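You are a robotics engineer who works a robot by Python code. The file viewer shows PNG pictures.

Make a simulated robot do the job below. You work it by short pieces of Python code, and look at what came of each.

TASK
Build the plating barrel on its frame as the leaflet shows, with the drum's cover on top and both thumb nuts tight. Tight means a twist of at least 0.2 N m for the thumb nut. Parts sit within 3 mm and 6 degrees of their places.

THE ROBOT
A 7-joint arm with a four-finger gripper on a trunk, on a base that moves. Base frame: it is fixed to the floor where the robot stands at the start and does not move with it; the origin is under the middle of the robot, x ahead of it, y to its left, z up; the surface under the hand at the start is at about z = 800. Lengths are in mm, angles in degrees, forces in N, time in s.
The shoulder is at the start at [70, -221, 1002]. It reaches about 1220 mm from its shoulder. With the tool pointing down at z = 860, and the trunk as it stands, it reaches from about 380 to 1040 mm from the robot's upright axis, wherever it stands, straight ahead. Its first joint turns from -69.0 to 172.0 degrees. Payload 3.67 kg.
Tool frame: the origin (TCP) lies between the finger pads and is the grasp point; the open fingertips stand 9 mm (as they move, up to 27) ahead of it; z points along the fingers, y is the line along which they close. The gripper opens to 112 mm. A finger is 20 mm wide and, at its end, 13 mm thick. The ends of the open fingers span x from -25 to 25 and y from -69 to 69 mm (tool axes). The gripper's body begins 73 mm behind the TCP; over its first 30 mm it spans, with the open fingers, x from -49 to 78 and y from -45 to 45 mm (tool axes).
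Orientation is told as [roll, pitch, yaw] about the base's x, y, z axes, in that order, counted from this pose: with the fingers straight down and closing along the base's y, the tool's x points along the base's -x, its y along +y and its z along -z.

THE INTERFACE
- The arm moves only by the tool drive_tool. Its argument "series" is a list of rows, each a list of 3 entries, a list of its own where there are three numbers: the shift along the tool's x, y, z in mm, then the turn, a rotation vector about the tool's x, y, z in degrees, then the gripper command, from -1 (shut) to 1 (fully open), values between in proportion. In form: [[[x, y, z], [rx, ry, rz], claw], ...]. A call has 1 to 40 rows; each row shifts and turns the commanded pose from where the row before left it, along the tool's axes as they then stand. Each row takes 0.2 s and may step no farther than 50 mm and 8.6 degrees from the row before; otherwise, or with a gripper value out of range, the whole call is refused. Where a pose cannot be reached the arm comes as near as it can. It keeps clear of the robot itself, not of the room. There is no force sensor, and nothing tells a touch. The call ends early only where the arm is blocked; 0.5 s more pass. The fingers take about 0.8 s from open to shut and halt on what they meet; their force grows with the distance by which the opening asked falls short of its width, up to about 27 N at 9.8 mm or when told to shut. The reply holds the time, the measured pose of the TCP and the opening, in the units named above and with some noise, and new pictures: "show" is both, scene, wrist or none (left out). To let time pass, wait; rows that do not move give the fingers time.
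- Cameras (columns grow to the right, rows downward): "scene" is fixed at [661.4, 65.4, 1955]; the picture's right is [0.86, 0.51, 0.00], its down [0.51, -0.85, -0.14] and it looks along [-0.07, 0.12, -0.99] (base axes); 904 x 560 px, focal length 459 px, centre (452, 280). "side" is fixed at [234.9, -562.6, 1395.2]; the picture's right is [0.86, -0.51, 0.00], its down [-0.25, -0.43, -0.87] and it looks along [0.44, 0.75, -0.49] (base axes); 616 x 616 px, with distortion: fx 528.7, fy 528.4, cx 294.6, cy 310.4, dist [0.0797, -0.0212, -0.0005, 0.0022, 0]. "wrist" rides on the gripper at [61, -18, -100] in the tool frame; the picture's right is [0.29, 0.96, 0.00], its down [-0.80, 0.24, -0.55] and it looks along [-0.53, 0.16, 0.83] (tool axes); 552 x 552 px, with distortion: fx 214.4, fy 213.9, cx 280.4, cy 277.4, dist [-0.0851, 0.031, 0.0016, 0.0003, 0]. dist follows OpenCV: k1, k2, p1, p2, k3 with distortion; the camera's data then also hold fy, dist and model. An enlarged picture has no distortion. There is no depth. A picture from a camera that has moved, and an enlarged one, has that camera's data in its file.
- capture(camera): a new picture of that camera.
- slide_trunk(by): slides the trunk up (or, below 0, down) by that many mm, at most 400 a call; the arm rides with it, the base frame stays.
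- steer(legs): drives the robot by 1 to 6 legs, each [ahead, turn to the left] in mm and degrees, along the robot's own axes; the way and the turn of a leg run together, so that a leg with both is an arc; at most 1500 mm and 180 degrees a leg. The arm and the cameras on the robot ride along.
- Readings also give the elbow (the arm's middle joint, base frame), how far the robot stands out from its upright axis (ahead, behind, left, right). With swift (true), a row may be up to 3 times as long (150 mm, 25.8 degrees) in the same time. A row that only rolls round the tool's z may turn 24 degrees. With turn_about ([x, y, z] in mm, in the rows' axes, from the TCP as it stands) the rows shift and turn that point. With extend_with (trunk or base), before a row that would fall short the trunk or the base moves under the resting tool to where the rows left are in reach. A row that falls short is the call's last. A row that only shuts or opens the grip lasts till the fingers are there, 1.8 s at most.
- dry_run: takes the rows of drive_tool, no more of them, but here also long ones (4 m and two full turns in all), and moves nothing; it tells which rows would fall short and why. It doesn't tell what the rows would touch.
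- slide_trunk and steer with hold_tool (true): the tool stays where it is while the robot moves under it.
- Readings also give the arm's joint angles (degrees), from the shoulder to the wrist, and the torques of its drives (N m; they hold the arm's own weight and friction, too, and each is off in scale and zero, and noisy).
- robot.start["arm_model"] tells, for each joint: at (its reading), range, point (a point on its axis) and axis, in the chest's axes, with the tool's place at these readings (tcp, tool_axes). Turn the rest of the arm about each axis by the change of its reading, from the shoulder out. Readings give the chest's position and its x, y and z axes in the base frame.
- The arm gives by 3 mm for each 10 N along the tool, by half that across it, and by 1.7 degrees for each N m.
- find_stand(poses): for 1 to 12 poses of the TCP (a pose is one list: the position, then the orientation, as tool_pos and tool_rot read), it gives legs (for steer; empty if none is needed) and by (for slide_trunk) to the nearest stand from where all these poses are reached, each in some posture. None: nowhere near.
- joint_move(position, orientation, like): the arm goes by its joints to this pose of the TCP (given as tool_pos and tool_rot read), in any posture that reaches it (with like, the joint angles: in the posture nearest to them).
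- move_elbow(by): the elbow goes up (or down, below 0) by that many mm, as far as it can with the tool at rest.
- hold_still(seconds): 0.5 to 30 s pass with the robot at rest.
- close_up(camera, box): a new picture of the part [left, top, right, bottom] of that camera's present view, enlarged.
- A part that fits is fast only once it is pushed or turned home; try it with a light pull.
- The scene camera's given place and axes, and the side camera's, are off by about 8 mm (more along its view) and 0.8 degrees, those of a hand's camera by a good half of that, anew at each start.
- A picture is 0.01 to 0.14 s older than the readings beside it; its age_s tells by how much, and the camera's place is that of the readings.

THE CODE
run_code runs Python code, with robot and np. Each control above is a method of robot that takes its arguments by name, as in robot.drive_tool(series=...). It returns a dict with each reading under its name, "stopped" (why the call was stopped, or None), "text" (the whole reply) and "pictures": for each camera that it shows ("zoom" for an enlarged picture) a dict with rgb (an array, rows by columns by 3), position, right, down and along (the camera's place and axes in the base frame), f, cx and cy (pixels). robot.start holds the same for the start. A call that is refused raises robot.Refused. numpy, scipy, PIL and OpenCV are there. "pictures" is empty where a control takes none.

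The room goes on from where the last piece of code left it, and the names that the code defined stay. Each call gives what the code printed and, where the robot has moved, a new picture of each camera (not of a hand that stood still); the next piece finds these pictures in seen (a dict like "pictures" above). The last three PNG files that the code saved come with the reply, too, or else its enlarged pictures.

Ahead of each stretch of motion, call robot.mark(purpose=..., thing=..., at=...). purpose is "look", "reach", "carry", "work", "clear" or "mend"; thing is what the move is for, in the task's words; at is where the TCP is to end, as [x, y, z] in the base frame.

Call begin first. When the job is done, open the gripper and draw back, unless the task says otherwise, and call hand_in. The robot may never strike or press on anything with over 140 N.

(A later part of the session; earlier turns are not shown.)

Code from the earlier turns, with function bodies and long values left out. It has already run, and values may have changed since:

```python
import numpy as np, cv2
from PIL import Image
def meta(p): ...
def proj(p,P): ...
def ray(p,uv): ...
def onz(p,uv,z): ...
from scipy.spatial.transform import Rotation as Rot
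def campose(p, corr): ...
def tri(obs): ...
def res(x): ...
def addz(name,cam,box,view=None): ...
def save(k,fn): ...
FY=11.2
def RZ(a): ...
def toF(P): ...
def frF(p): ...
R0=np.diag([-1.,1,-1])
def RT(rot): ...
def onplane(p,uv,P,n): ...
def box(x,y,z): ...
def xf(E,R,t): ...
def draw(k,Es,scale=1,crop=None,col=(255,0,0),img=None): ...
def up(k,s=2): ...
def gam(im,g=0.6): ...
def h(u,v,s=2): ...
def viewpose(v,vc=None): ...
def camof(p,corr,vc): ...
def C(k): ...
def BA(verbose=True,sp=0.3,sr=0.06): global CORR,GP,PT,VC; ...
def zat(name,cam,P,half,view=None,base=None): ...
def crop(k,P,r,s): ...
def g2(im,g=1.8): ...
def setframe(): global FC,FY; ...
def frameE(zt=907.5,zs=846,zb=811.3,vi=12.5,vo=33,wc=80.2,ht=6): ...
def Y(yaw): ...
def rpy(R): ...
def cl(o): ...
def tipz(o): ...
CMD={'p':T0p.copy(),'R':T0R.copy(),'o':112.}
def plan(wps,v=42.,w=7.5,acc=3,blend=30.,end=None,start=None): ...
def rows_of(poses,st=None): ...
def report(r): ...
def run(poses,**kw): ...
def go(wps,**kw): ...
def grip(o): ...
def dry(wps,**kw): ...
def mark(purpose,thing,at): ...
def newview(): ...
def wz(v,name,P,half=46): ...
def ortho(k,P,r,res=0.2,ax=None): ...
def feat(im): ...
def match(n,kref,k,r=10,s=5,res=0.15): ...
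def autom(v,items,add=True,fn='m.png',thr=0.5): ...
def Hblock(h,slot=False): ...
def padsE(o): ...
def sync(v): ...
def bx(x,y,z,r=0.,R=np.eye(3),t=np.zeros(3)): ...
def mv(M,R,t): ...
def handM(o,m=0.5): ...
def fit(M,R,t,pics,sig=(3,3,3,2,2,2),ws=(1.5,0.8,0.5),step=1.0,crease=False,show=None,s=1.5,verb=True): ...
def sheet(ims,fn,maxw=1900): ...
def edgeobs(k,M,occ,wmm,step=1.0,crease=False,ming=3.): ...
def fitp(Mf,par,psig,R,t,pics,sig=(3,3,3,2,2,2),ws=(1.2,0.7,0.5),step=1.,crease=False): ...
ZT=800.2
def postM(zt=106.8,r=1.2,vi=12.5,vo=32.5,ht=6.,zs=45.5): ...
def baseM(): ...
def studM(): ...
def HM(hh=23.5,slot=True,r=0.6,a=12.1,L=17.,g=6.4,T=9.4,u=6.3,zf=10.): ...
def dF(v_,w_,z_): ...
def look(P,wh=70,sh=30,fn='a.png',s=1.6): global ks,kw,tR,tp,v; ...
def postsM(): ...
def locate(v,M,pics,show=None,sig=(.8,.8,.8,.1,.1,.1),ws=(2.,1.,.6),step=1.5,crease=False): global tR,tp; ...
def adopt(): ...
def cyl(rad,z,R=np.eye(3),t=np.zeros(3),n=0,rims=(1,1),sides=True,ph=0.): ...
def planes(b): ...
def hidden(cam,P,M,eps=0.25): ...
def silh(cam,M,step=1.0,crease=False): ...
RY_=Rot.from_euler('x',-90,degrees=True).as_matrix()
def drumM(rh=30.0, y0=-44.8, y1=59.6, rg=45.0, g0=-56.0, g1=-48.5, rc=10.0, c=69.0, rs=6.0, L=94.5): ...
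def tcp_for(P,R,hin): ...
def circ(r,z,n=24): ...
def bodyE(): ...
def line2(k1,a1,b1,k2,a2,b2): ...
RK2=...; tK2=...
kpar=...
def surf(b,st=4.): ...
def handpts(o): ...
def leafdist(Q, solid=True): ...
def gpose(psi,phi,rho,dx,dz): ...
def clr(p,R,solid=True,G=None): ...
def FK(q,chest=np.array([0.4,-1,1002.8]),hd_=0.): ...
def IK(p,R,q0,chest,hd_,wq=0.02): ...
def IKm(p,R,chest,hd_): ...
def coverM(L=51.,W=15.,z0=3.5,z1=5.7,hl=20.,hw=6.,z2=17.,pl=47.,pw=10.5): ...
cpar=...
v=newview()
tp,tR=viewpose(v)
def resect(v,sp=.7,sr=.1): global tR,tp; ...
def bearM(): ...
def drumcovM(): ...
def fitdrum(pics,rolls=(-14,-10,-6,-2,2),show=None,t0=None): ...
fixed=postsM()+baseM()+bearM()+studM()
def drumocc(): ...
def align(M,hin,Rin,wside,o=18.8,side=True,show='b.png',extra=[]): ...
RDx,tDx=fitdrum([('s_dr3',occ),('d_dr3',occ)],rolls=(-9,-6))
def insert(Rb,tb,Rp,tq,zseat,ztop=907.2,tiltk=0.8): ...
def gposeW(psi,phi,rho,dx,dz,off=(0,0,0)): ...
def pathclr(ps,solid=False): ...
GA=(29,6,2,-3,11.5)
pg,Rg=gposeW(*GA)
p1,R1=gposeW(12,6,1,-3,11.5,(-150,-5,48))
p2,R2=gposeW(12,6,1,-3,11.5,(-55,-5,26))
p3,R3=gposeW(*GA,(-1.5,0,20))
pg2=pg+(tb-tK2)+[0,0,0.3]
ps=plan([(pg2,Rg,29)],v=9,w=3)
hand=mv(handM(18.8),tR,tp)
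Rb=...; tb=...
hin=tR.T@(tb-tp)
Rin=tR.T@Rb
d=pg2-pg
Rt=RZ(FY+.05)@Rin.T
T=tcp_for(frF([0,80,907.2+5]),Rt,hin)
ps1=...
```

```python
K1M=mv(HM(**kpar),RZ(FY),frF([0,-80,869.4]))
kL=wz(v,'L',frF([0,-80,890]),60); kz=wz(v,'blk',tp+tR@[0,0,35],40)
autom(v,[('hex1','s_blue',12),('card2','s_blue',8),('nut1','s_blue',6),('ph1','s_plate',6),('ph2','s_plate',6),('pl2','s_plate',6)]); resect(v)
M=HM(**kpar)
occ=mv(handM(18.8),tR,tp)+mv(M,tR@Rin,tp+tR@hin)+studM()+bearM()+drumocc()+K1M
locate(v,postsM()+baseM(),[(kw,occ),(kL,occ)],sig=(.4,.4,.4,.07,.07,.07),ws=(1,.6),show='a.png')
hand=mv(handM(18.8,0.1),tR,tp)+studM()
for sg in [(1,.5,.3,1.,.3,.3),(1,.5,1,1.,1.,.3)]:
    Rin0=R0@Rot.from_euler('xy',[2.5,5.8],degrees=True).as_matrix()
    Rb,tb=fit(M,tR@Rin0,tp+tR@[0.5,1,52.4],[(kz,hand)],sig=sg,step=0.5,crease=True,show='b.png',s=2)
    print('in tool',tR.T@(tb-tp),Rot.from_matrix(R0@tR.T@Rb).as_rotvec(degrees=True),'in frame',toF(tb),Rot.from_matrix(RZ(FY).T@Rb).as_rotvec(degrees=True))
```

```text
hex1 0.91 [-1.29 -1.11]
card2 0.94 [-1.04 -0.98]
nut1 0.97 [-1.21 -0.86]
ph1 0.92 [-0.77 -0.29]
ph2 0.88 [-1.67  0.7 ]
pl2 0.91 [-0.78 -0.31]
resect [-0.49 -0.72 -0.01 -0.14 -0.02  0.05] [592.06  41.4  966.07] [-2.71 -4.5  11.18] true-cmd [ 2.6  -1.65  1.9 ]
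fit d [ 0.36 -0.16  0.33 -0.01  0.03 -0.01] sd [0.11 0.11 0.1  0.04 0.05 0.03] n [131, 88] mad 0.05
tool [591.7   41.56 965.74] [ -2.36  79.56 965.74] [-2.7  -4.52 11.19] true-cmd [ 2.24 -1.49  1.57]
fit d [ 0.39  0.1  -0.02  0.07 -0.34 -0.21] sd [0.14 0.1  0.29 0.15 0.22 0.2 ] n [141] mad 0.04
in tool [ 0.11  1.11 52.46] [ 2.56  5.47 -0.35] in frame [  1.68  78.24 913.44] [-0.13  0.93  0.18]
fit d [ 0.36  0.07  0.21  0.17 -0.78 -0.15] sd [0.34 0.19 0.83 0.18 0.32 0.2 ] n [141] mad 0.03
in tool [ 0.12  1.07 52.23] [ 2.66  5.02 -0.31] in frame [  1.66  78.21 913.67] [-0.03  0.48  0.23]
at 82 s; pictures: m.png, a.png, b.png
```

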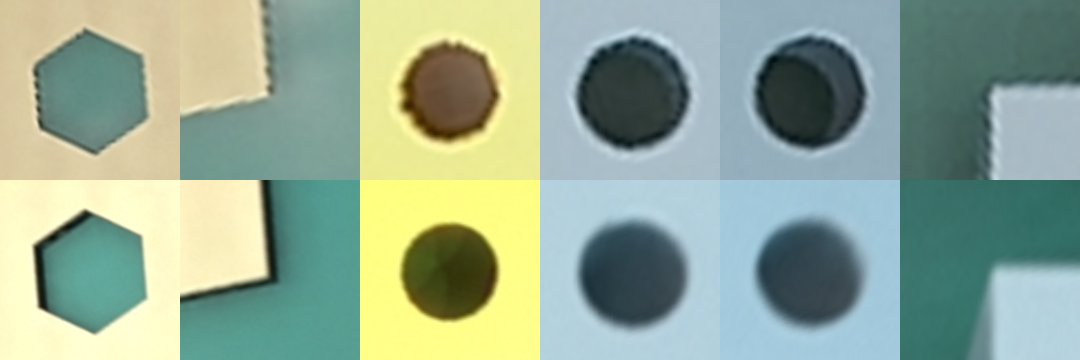

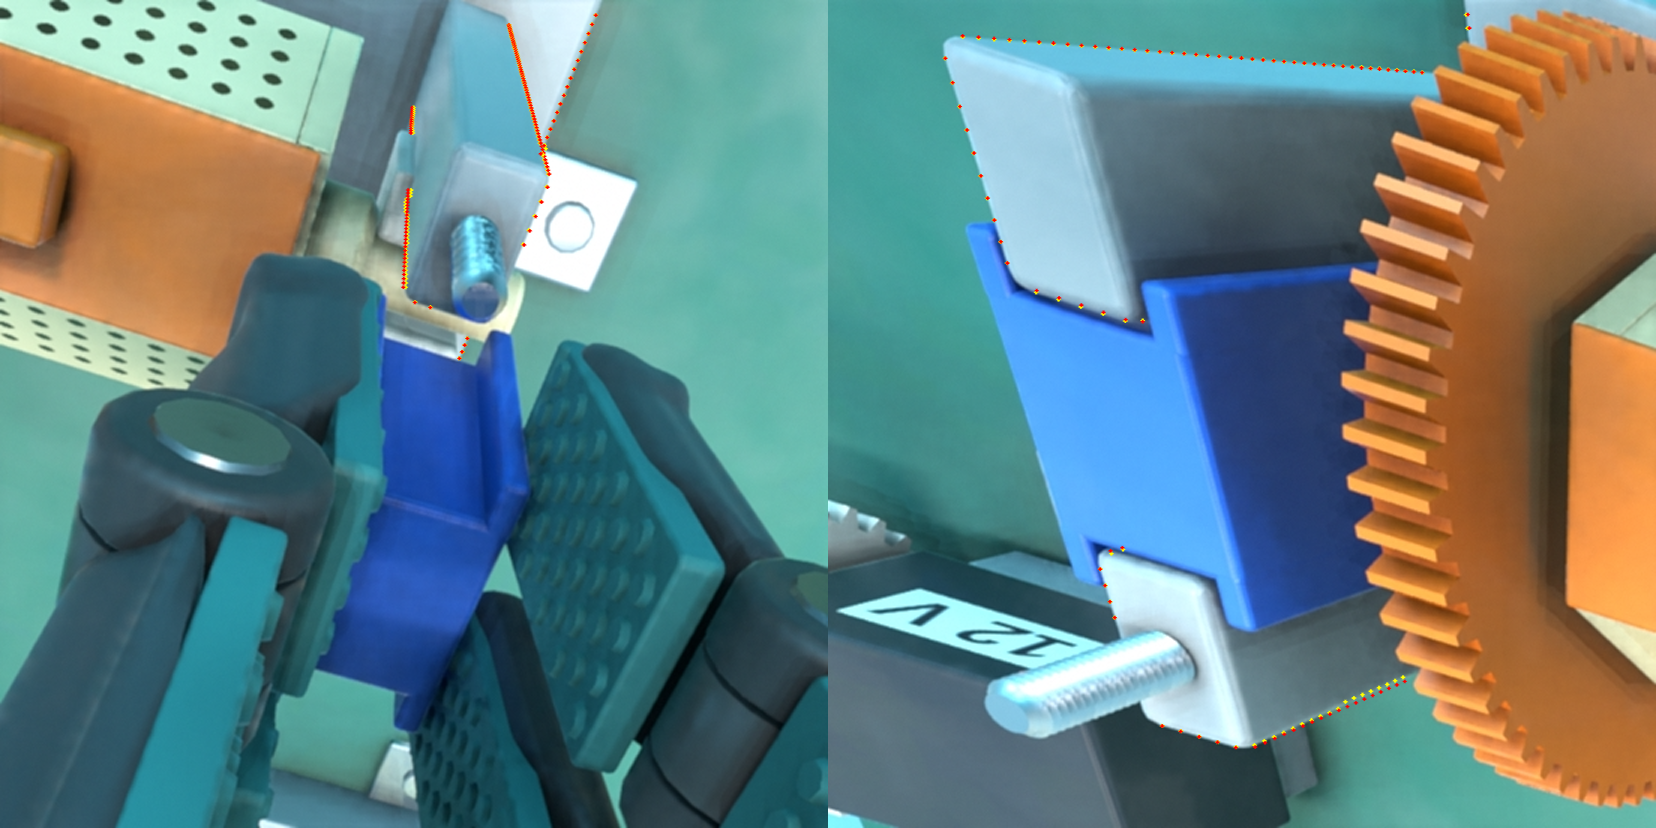

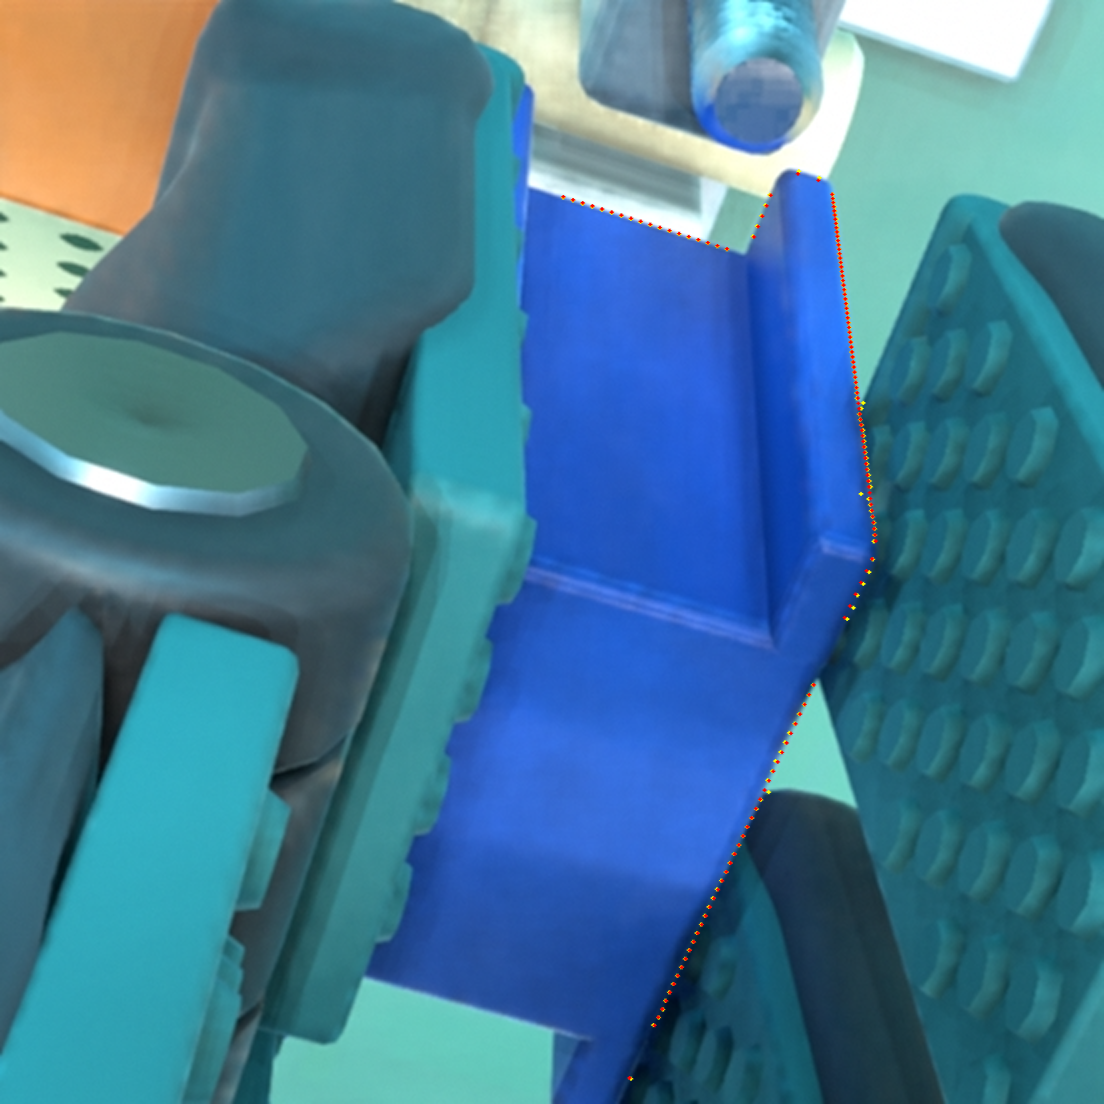

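```python
ok=insert(Rb,tb+[0,0,-0.1],RZ(FY+.05),frF([0,80,ZT]),869.4)
look(frF([0,75,900]),sh=30)
```

```text
t 83.1 stop None pos [589.3  40.9 957. ] rot [-2.5, -4.7, 11.3] open 19.3 | err [-0.1  -2.04  0.66] [0.14 0.24 0.27]
   q [146.7, 49.4, 47.5, 129.1, -65.3, -75.8, 77.8] tau [22.88, -14.9, 16.25, -9.25, -0.02, 0.05, -0.49] elbow [516.4, -416.7, 1291.3] chest [0.4, -1.7, 1001.9]
dtau [-1.23 -0.13 -0.54 -0.08  0.   -0.32  0.03]
t 84.4 stop None pos [588.5  42.7 921.8] rot [-2.6, -5.1, 11.2] open 19.3 | err [-0.9  -0.24  0.26] [ 0.12 -0.17  0.17]
   q [144.3, 49.2, 46.2, 130.7, -69.1, -73.1, 79.9] tau [22.56, -15.15, 16.0, -7.88, 0.22, 0.37, -0.56] elbow [526.7, -412.1, 1280.7] chest [-0.0, -1.2, 1000.5]
v23 [589.58  43.33 921.71] [ -4.13  81.69 921.71] [-2.55 -5.42 11.02]
at 84 s; pictures: scene, wrist, side, a.png
```

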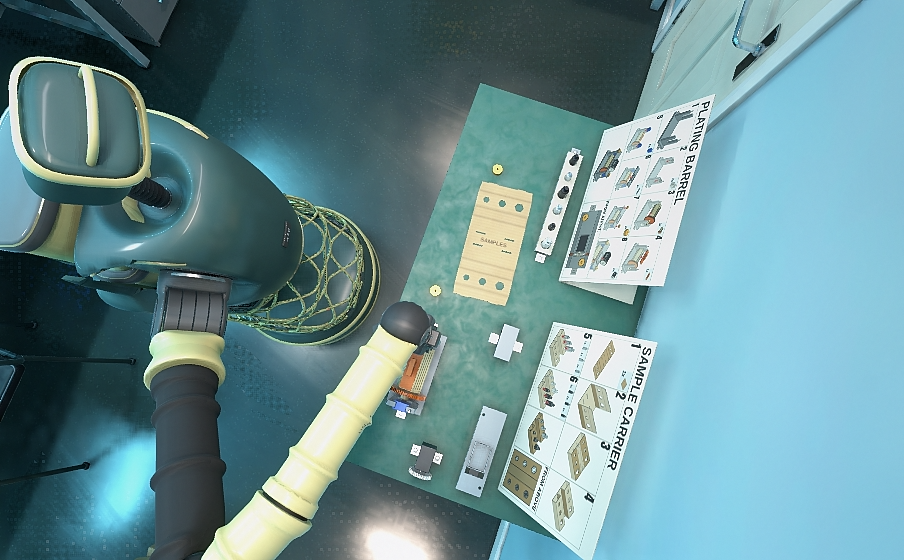

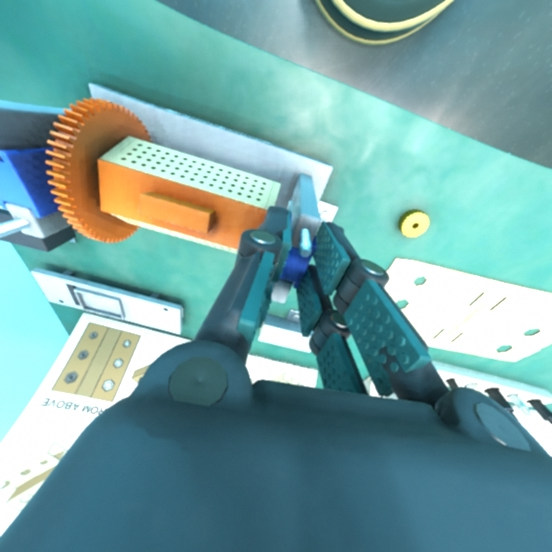

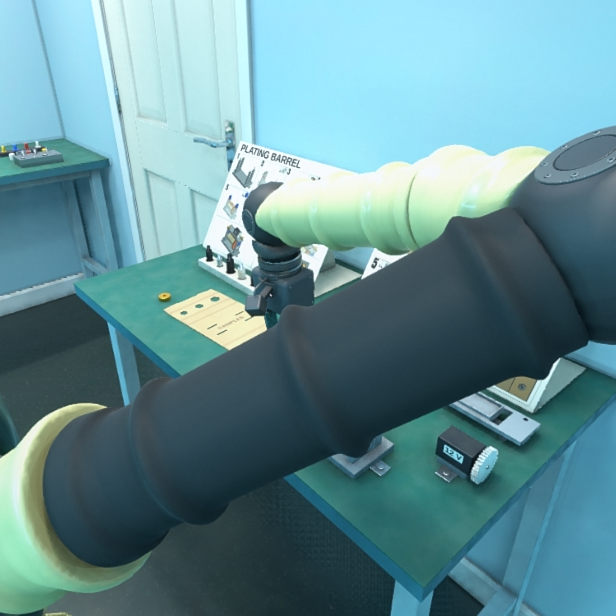

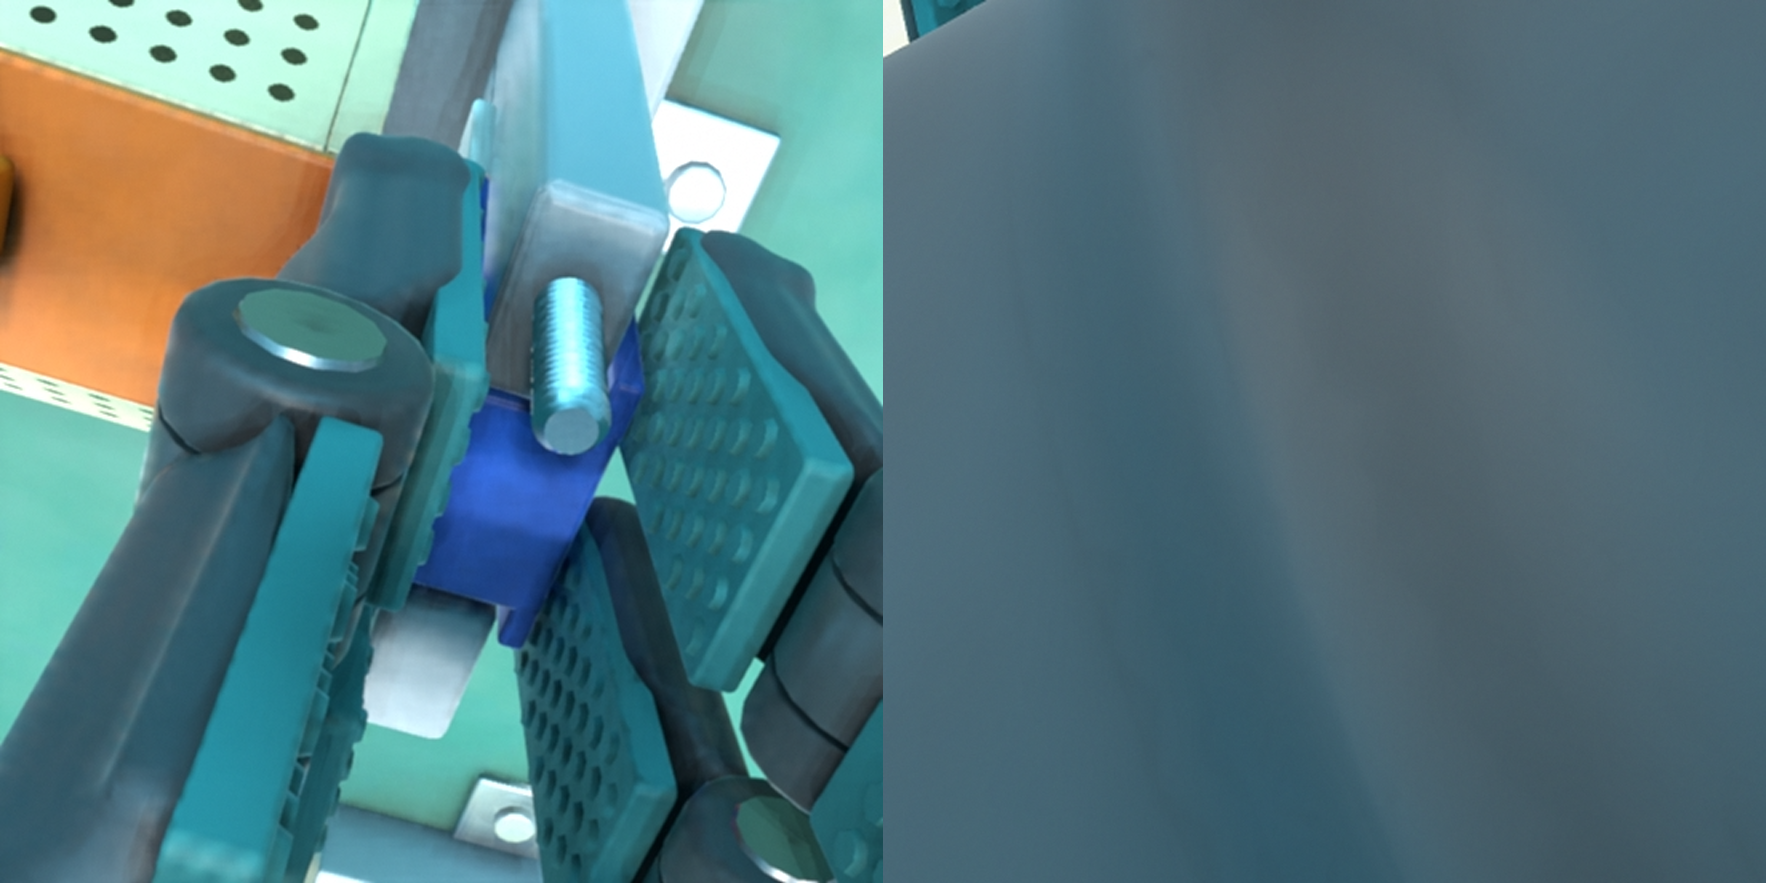

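```python
p0=CMD['p'].copy()
mark('clear','second blue block',p0+[0,0,50])
grip(25)
T=frF([0.5,8.4,924])
ps=plan([(p0+dF(-2,0,48),None,28,25),(frF([0,20,975]),Y(FY+80),36),(frF([0.5,8.4,955]),Y(FY+90),36),(T,None,36,16)],blend=18)
print([(toF(a[0]).round(0).tolist(),round(rpy(a[1])[2])) for a in ps]); print(robot.dry_run(series=rows_of(ps))['text'])
mark('mend','drum, to bring its cover back on top',T)
run(ps)
look(frF([0,0,890]),wh=110,sh=50)
```

```text
t 85.2 stop None pos [588.8  42.4 921.5] rot [-2.5, -5.2, 11.1] open 24.4 | err [-0.6  -0.54 -0.04] [ 0.23 -0.25  0.08]
   q [144.3, 49.3, 46.1, 130.7, -69.0, -73.1, 79.8] tau [23.71, -15.34, 16.74, -8.41, 0.02, 0.26, -0.53] elbow [528.0, -411.7, 1276.2] chest [-0.0, -1.2, 1000.5]
[([-5.0, 81.0, 929.0], 11), ([-6.0, 81.0, 949.0], 11), ([-6.0, 76.0, 966.0], 13), ([-5.0, 73.0, 968.0], 19), ([-5.0, 69.0, 970.0], 26), ([-5.0, 64.0, 971.0], 34), ([-4.0, 58.0, 972.0], 41), ([-3.0, 52.0, 972.0], 49), ([-3.0, 46.0, 973.0], 56), ([-2.0, 41.0, 973.0], 64), ([-2.0, 35.0, 974.0], 71), ([-1.0, 29.0, 974.0], 79), ([-0.0, 24.0, 973.0], 86), ([0.0, 17.0, 969.0], 93), ([0.0, 11.0, 958.0], 99), ([0.0, 9.0, 947.0], 101), ([0.0, 8.0, 931.0], 101), ([0.0, 8.0, 924.0], 101)]
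every row is in reach
t 89.2 stop None pos [606.7 -28.  924.3] rot [-0.1, 0.0, 100.2] open 35.6 | err [-0.82 -0.12  0.3 ] [ 0.02 -0.1  -0.33]
   q [138.4, 63.8, 53.9, 129.8, -69.5, -84.6, -16.5] tau [22.22, -18.87, 18.08, -6.49, 0.04, 0.38, -0.48] elbow [520.3, -502.6, 1175.3] chest [-0.0, -1.3, 1000.9]
v24 [606.68 -27.42 924.32] [ -0.24   9.   924.32] [ -0.06  -0.03 100.18]
at 89 s; pictures: scene, wrist, side, a.png
```

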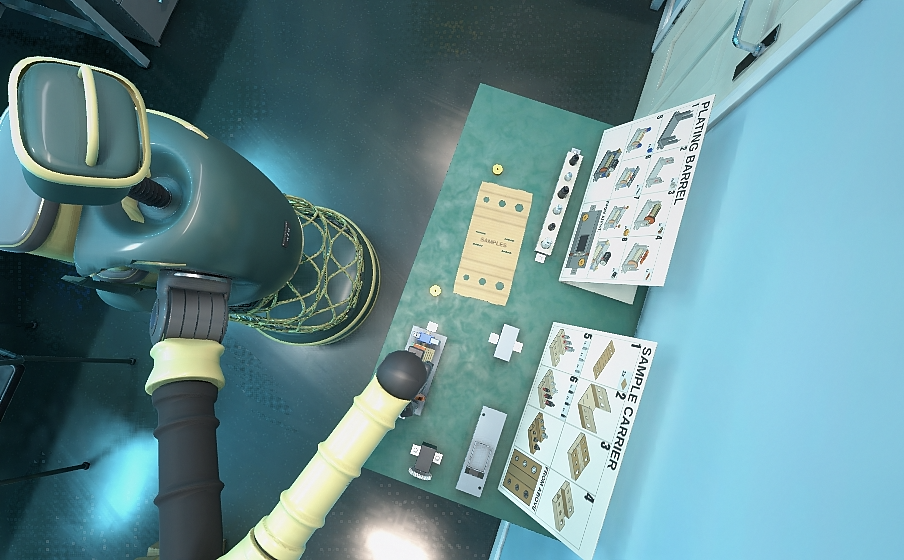

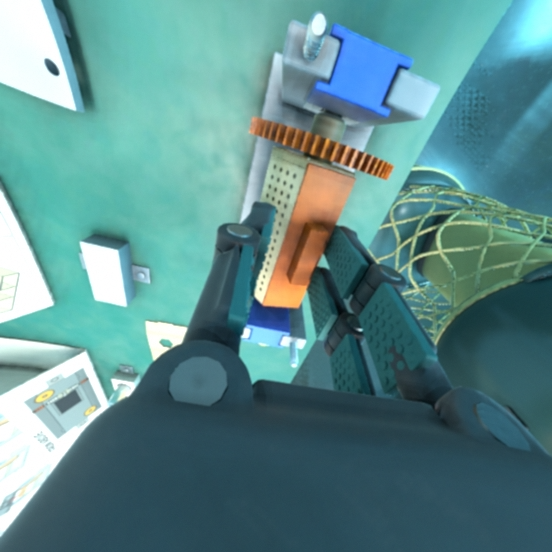

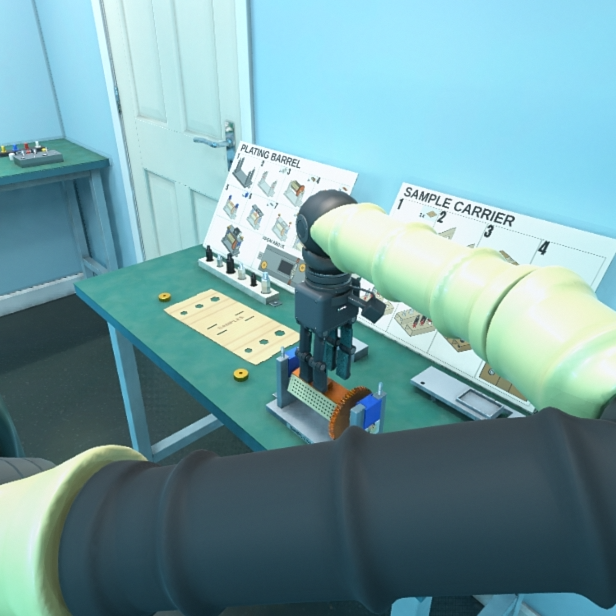

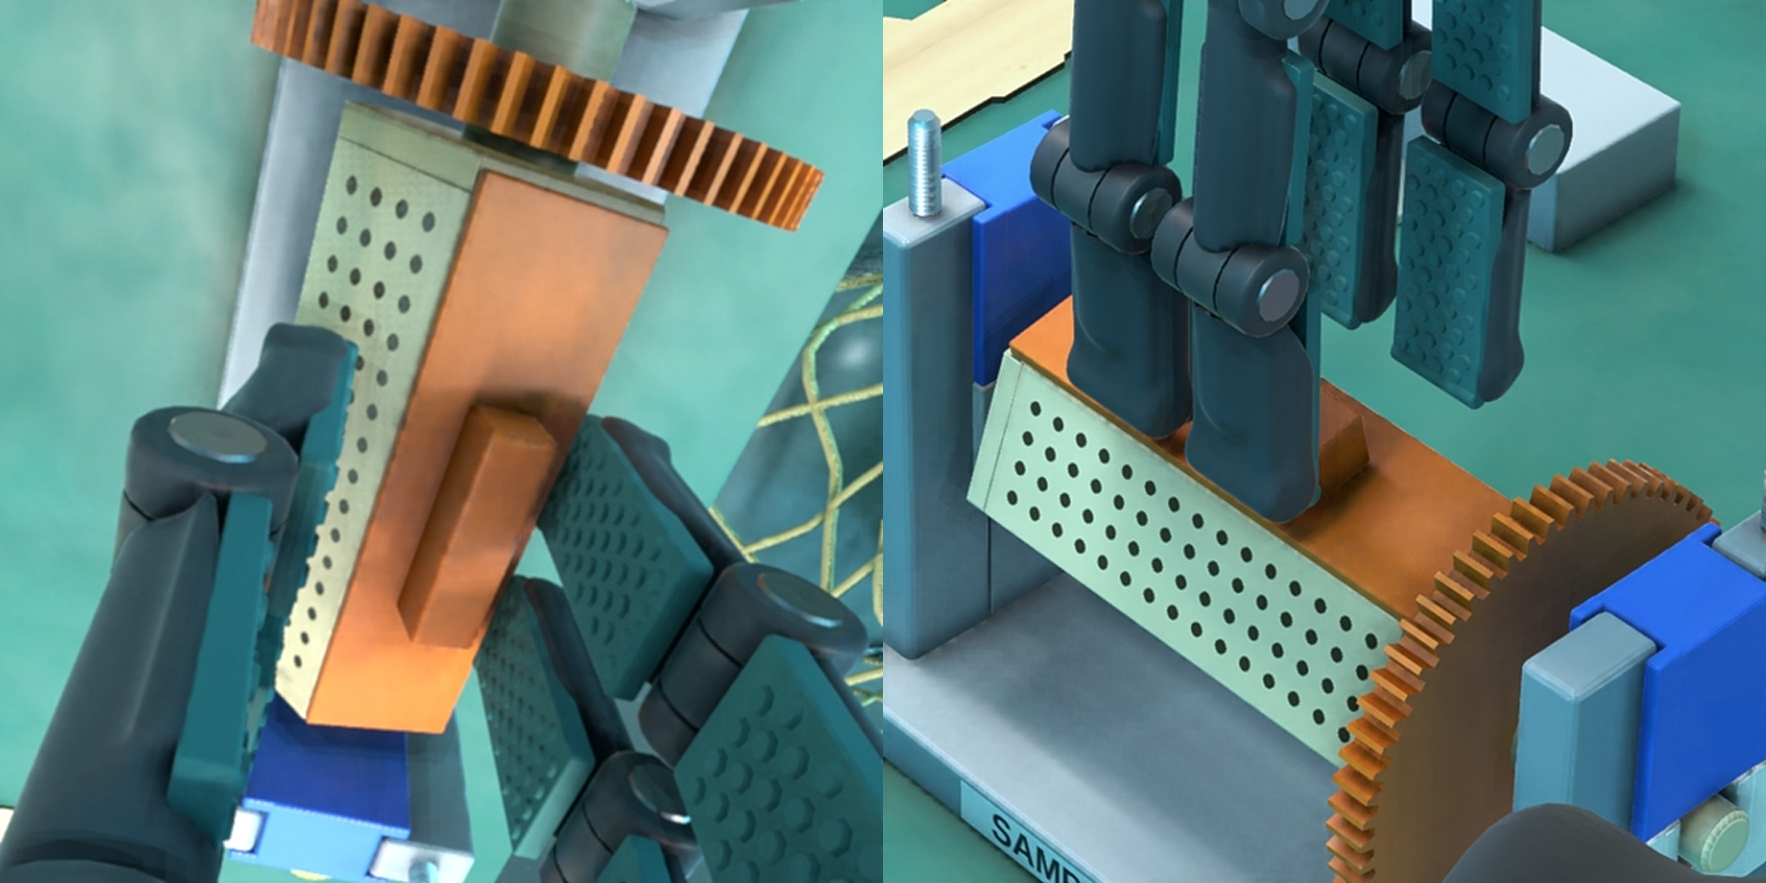

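```python
K2M=mv(HM(**kpar),RZ(FY),frF([0,80,869.4])); blocks=K1M+K2M
def drumcovM(): return [cyl(29.9,(-44.8,60),RY_,n=6),cyl(46.3,(-56.3,-48.4),RY_,rims=(0,0),sides=False),cyl(9.87,(-68.75,68.75),RY_),cyl(5.9,(-94.5,94.5),RY_)]+mv(coverM(**cpar)[:2],RZ(-90),np.array([0,7.6,22.5]))
k2=wz(v,'p2',frF([0,-75,895]),75)
occ=mv(handM(35.6),tR,tp)+drumocc()+studM()+blocks+bearM()
locate(v,postsM()+baseM(),[(kw,occ),(k2,occ)],show='b.png')
occ=mv(handM(35.6),tR,tp)+fixed+blocks
RDx,tDx=fitdrum([(kw,occ),(ks,occ)],rolls=(-8,-5),show='a.png',t0=tDx)
# gear teeth: count and phase
```

```text
fit d [-0.3   0.32 -0.25 -0.09  0.04 -0.22] sd [0.06 0.07 0.17 0.05 0.03 0.03] n [123, 170] mad 0.09
tool [606.99 -27.74 924.57] [ -0.     8.64 924.57] [ -0.11  -0.11 100.41] true-cmd [-0.54  0.14  0.57]
-8 247 [ -1.62   0.96 863.96] [ -0.02 -10.55   0.01]
-5 221 [ -1.01   0.93 864.21] [ 0.07 -4.49  0.01]
at 89 s; pictures: b.png, a.png
```

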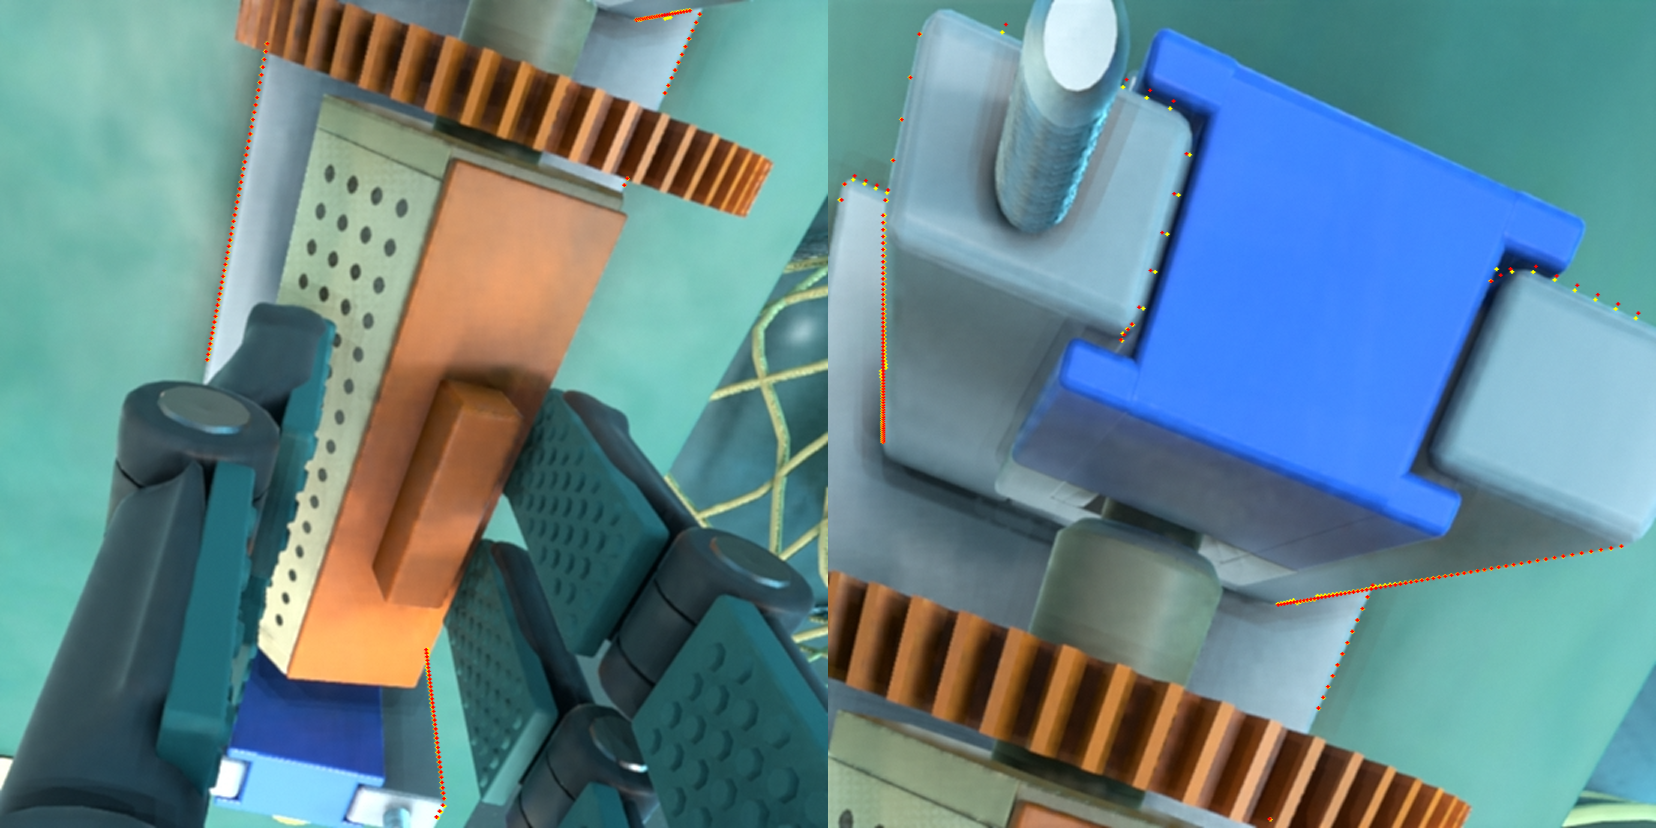

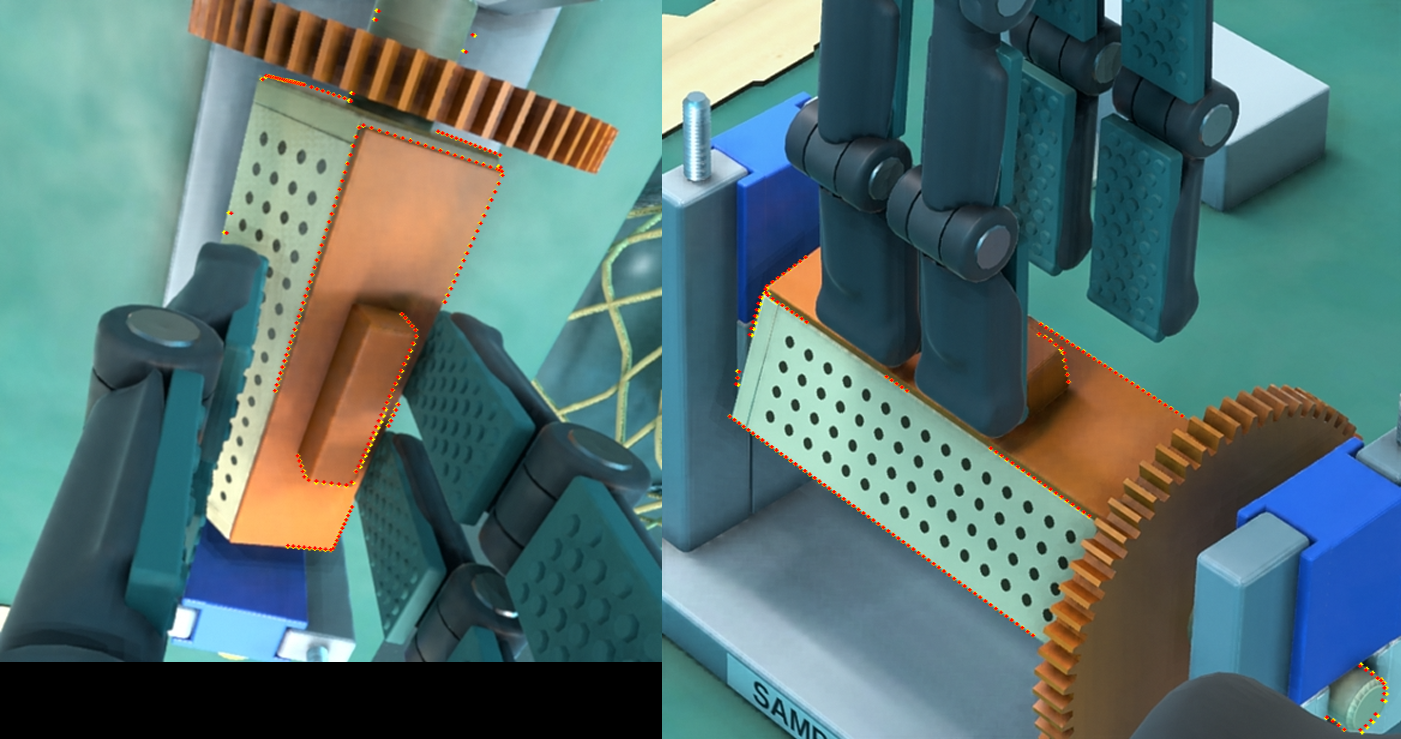

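```python
def fitdrum(pics,rolls=(-14,-10,-6,-2,2),show=None,t0=None,sv=.4):
    best=None
    for a in rolls:
        R,t=fit(drumcovM(),RZ(FY)@Rot.from_euler('y',a,degrees=True).as_matrix(),frF([0,1,863.7]) if t0 is None else t0,pics,sig=(sv,.7,.15,.1,3,.2),ws=(1.5,1,.6),step=1.5,verb=False)
        r=[]
        for k,occ in pics:
            o=edgeobs(k,mv(drumcovM(),R,t),occ,1.0,1.5)
            if o is not None and len(o['P']): r.append(((proj(C(k),o['P'])-o['q'])*o['n']).sum(1)/o['sc'])
        c=(np.abs(np.concatenate(r))<0.2).sum(); print(a,c,toF(t),Rot.from_matrix(RZ(FY).T@R).as_rotvec(degrees=True))
        if best is None or c>best[0]: best=(c,R,t)
    if show: fit(drumcovM(),best[1],best[2],pics,sig=(.01,)*6,ws=(.6,),step=1.5,show=show,s=1.5,verb=False)
    return best[1],best[2]
RDx,tDx=fitdrum([(kw,occ),(ks,occ),(k2,occ)],rolls=(-17,-15,-13,-11),show='a.png',t0=frF([-.7,.9,863.7]))
for vv in ['v17','v18','v22','v23']:
    p,R=viewpose(vv); o_=mv(handM(18.8),R,p)+fixed+blocks; print(vv); fitdrum([('W'+vv,o_),(vv+'_hand',o_)],rolls=(-13,-10,-7),t0=frF([-.7,.9,863.7]),sv=.2)
```

```text
-17 304 [ -0.65   1.04 863.83] [ -0.02 -13.03   0.14]
-15 326 [ -0.83   1.03 863.85] [  0.01 -12.29   0.17]
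-13 325 [ -0.81   1.03 863.85] [ -0.   -12.34   0.19]
-11 327 [ -0.83   1.03 863.85] [  0.01 -12.29   0.18]
v17
-13 166 [ -1.23   0.02 863.79] [  0.07 -10.53  -0.  ]
-10 209 [ -1.08   0.28 863.65] [-0.   -6.75 -0.01]
-7 228 [ -1.1    0.19 863.68] [ 0.02 -6.14 -0.04]
v18
-13 192 [ -1.8    1.54 863.55] [ 0.01 -7.16 -0.08]
-10 209 [ -1.82   1.5  863.56] [-0.   -6.8  -0.12]
-7 195 [ -1.85   1.41 863.6 ] [-0.   -6.55 -0.12]
v22
-13 384 [ -1.18   1.07 863.82] [ -0.03 -11.55  -0.07]
-10 385 [ -1.18   1.08 863.83] [ -0.03 -11.39  -0.05]
-7 329 [ -1.2    1.11 863.95] [ -0.03 -10.67   0.02]
v23
-13 311 [ -0.41   0.9  863.86] [  0.01 -11.47  -0.15]
-10 318 [ -0.41   0.9  863.85] [  0.01 -11.32  -0.14]
-7 309 [ -0.42   0.9  863.8 ] [ -0.01 -11.05  -0.09]
at 89 s; pictures: a.png
```

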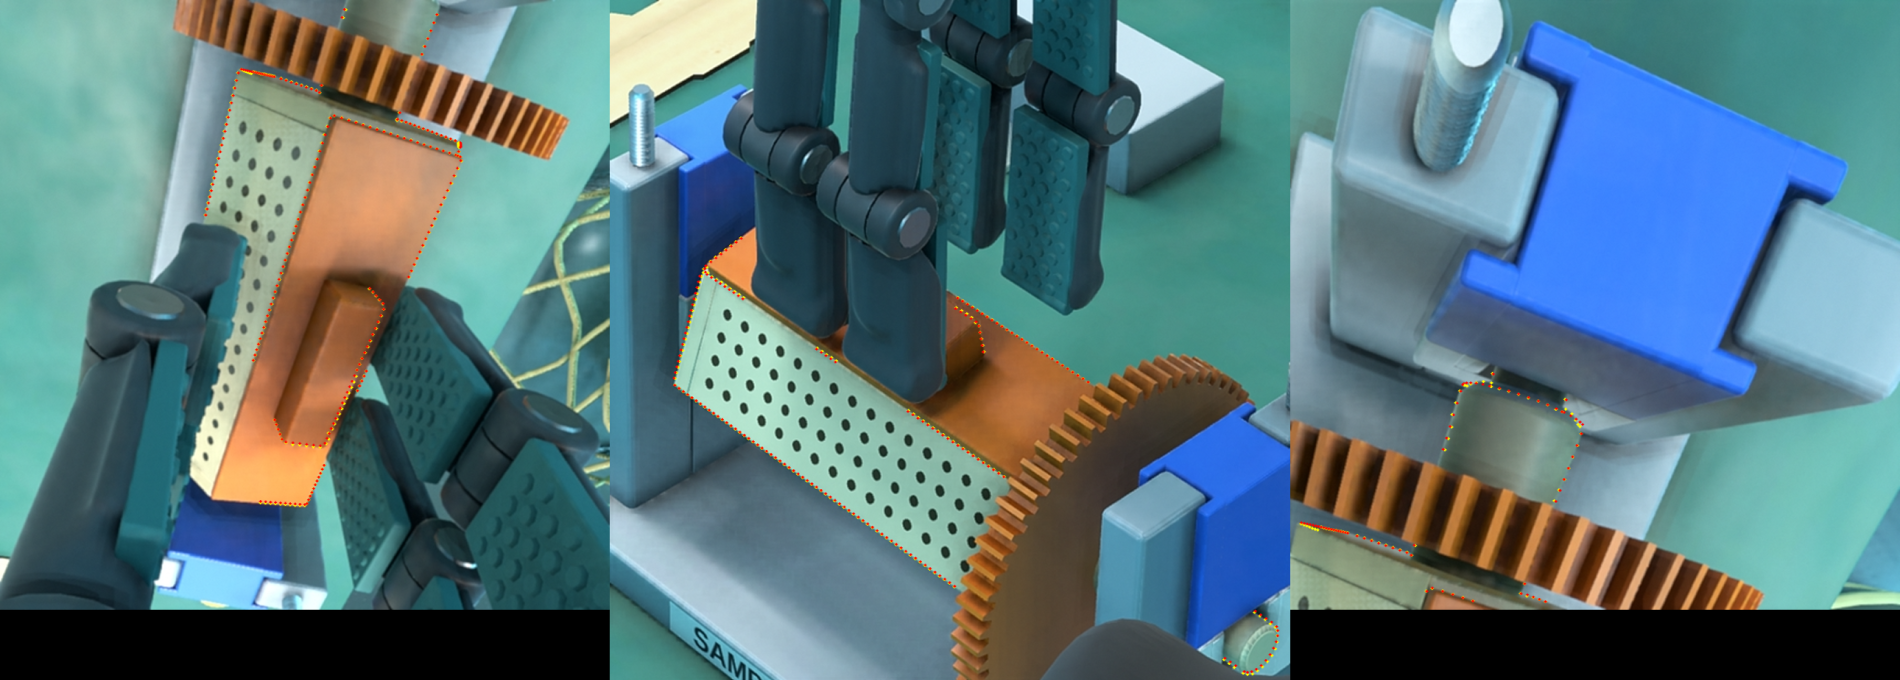

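```python
import os,glob
fs=sorted(glob.glob('/workdir/runs/start0/*')); print(len(fs),[os.path.basename(f) for f in fs if 'side' in f][-14:], [os.path.basename(f) for f in fs][-12:])
```

```text
8 [] ['a.png', 'b.png', 'c.png', 'leaf.png', 'm.png', 'now.json', 'pics', 'printed.txt']
at 89 s; pictures: none, as the robot has not moved
```

```python
fs=sorted(glob.glob('/workdir/runs/start0/pics/*side*.png')); print([os.path.basename(f) for f in fs[-14:]])
ims=[cv2.resize(np.array(Image.open(f).convert('RGB'))[355:435,280:370],None,fx=4,fy=4,interpolation=cv2.INTER_CUBIC) for f in fs[-10:]]
Image.fromarray(np.vstack([np.hstack(ims[:5]),np.hstack(ims[5:])])).save('a.png')
for f in fs[-10:]:
    a=np.array(Image.open(f).convert('RGB')).astype(float)[380:425,285:345]
    m=np.clip((a[...,1]-120)/40,0,1)*np.clip((a[...,0]-100)/40,0,1)*np.clip((a[...,2]-90)/30,0,1)*np.clip((a[...,1]-a[...,2]-5)/10,0,1)
    yy,xx=np.mgrid[:45,:60]; print(os.path.basename(f),m.sum().round(),((m*yy).sum()/max(m.sum(),1)).round(2))
```

```text
['162_side.png', '172_side.png', '178_side.png', '184_side.png', '191_side.png', '200_side.png', '206_side.png', '215_side.png', '222_side.png', '234_side.png', '239_side.png', '245_side.png', '259_side.png', '266_side.png']
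191_side.png 695.0 17.03
200_side.png 365.0 10.99
206_side.png 885.0 16.41
215_side.png 877.0 16.43
222_side.png 830.0 16.68
234_side.png 767.0 16.43
239_side.png 768.0 16.42
245_side.png 0.0 0.0
259_side.png 0.0 0.0
266_side.png 641.0 16.61
at 89 s; pictures: a.png
```

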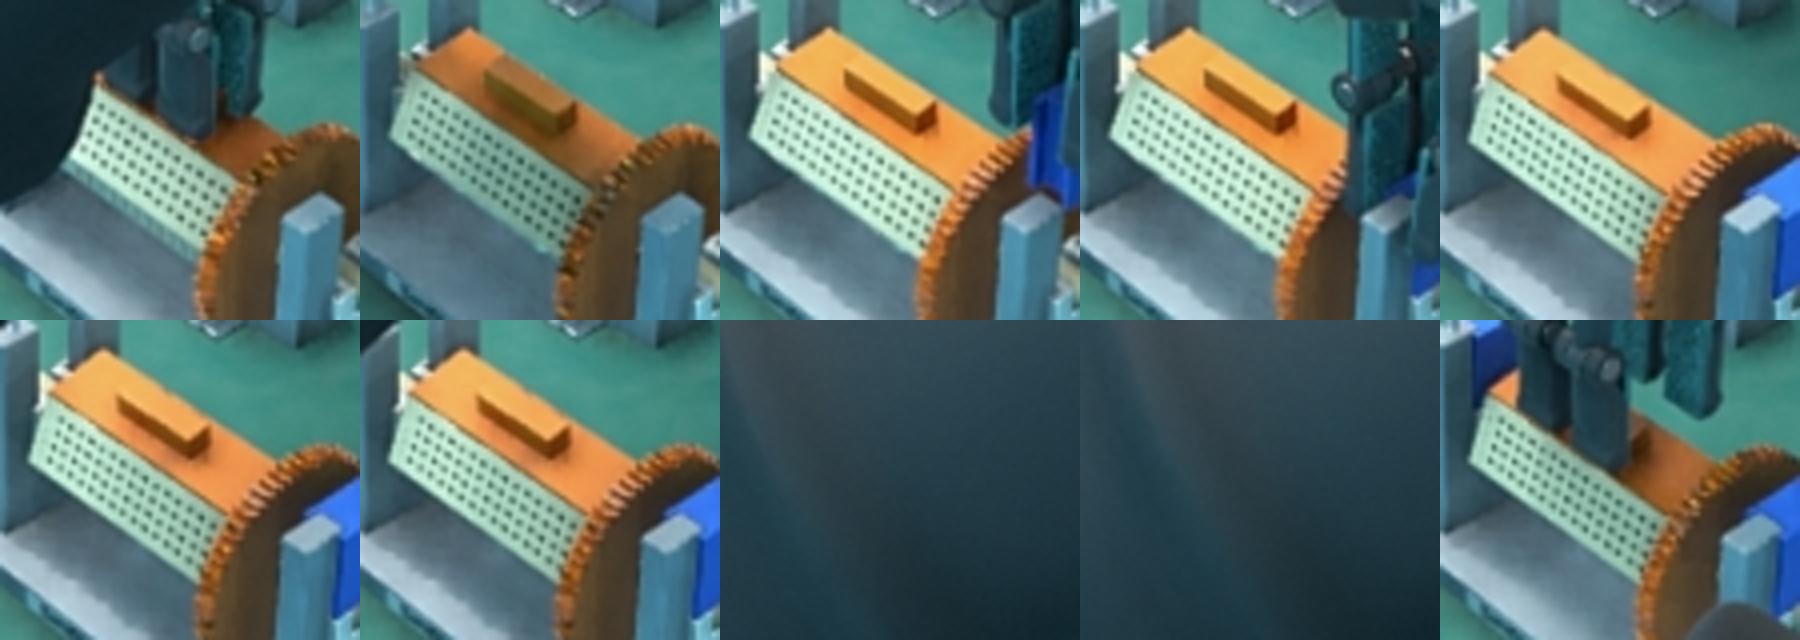

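```python
adopt(); T=frF([1.3,8.6,924.0]); Rt=Y(FY+90)
run([(T,Rt,o) for o in (31,27,23.5,20,16.5,13,13)])
look(frF([0,0,890]),wh=110,sh=50,fn=None); k2=wz(v,'p2',frF([0,-75,895]),75)
occ=mv(handM(13),tR,tp)+drumocc()+studM()+blocks+bearM()
locate(v,postsM()+baseM(),[(kw,occ),(k2,occ)])
occ=mv(handM(13),tR,tp)+fixed+blocks
RDx,tDx=fitdrum([(kw,occ),(ks,occ),(k2,occ)],rolls=(-3,0,3),show='a.png',t0=frF([0,.9,863.7]))
```

```text
t 90.9 stop None pos [608.1 -29.  923.9] rot [-0.2, 0.4, 100.7] open 12.4 | err [-0.17 -1.46 -0.1 ] [-0.36 -0.27  0.17]
   q [138.4, 63.6, 53.8, 129.6, -69.7, -84.7, -17.0] tau [22.11, -18.77, 18.24, -6.69, 0.14, 0.31, -0.51] elbow [518.1, -500.2, 1178.7] chest [0.1, -1.4, 1000.9]
v25 [609.47 -27.02 923.43] [  2.57   8.89 923.43] [ -0.13   0.31 100.63]
fit d [ 0.14  0.72 -0.12 -0.04 -0.09  0.  ] sd [0.09 0.07 0.19 0.05 0.04 0.03] n [114, 164] mad 0.05
tool [609.33 -27.74 923.55] [  2.3    8.21 923.55] [ -0.05   0.25 100.62] true-cmd [ 1.06 -0.2  -0.45]
-3 182 [  0.43   0.95 863.79] [-0.14 -3.09 -0.01]
0 331 [  0.39   0.92 863.3 ] [-0.1   3.58 -0.02]
3 330 [  0.39   0.91 863.3 ] [-0.11  3.6  -0.03]
at 91 s; pictures: scene, wrist, side, a.png
```

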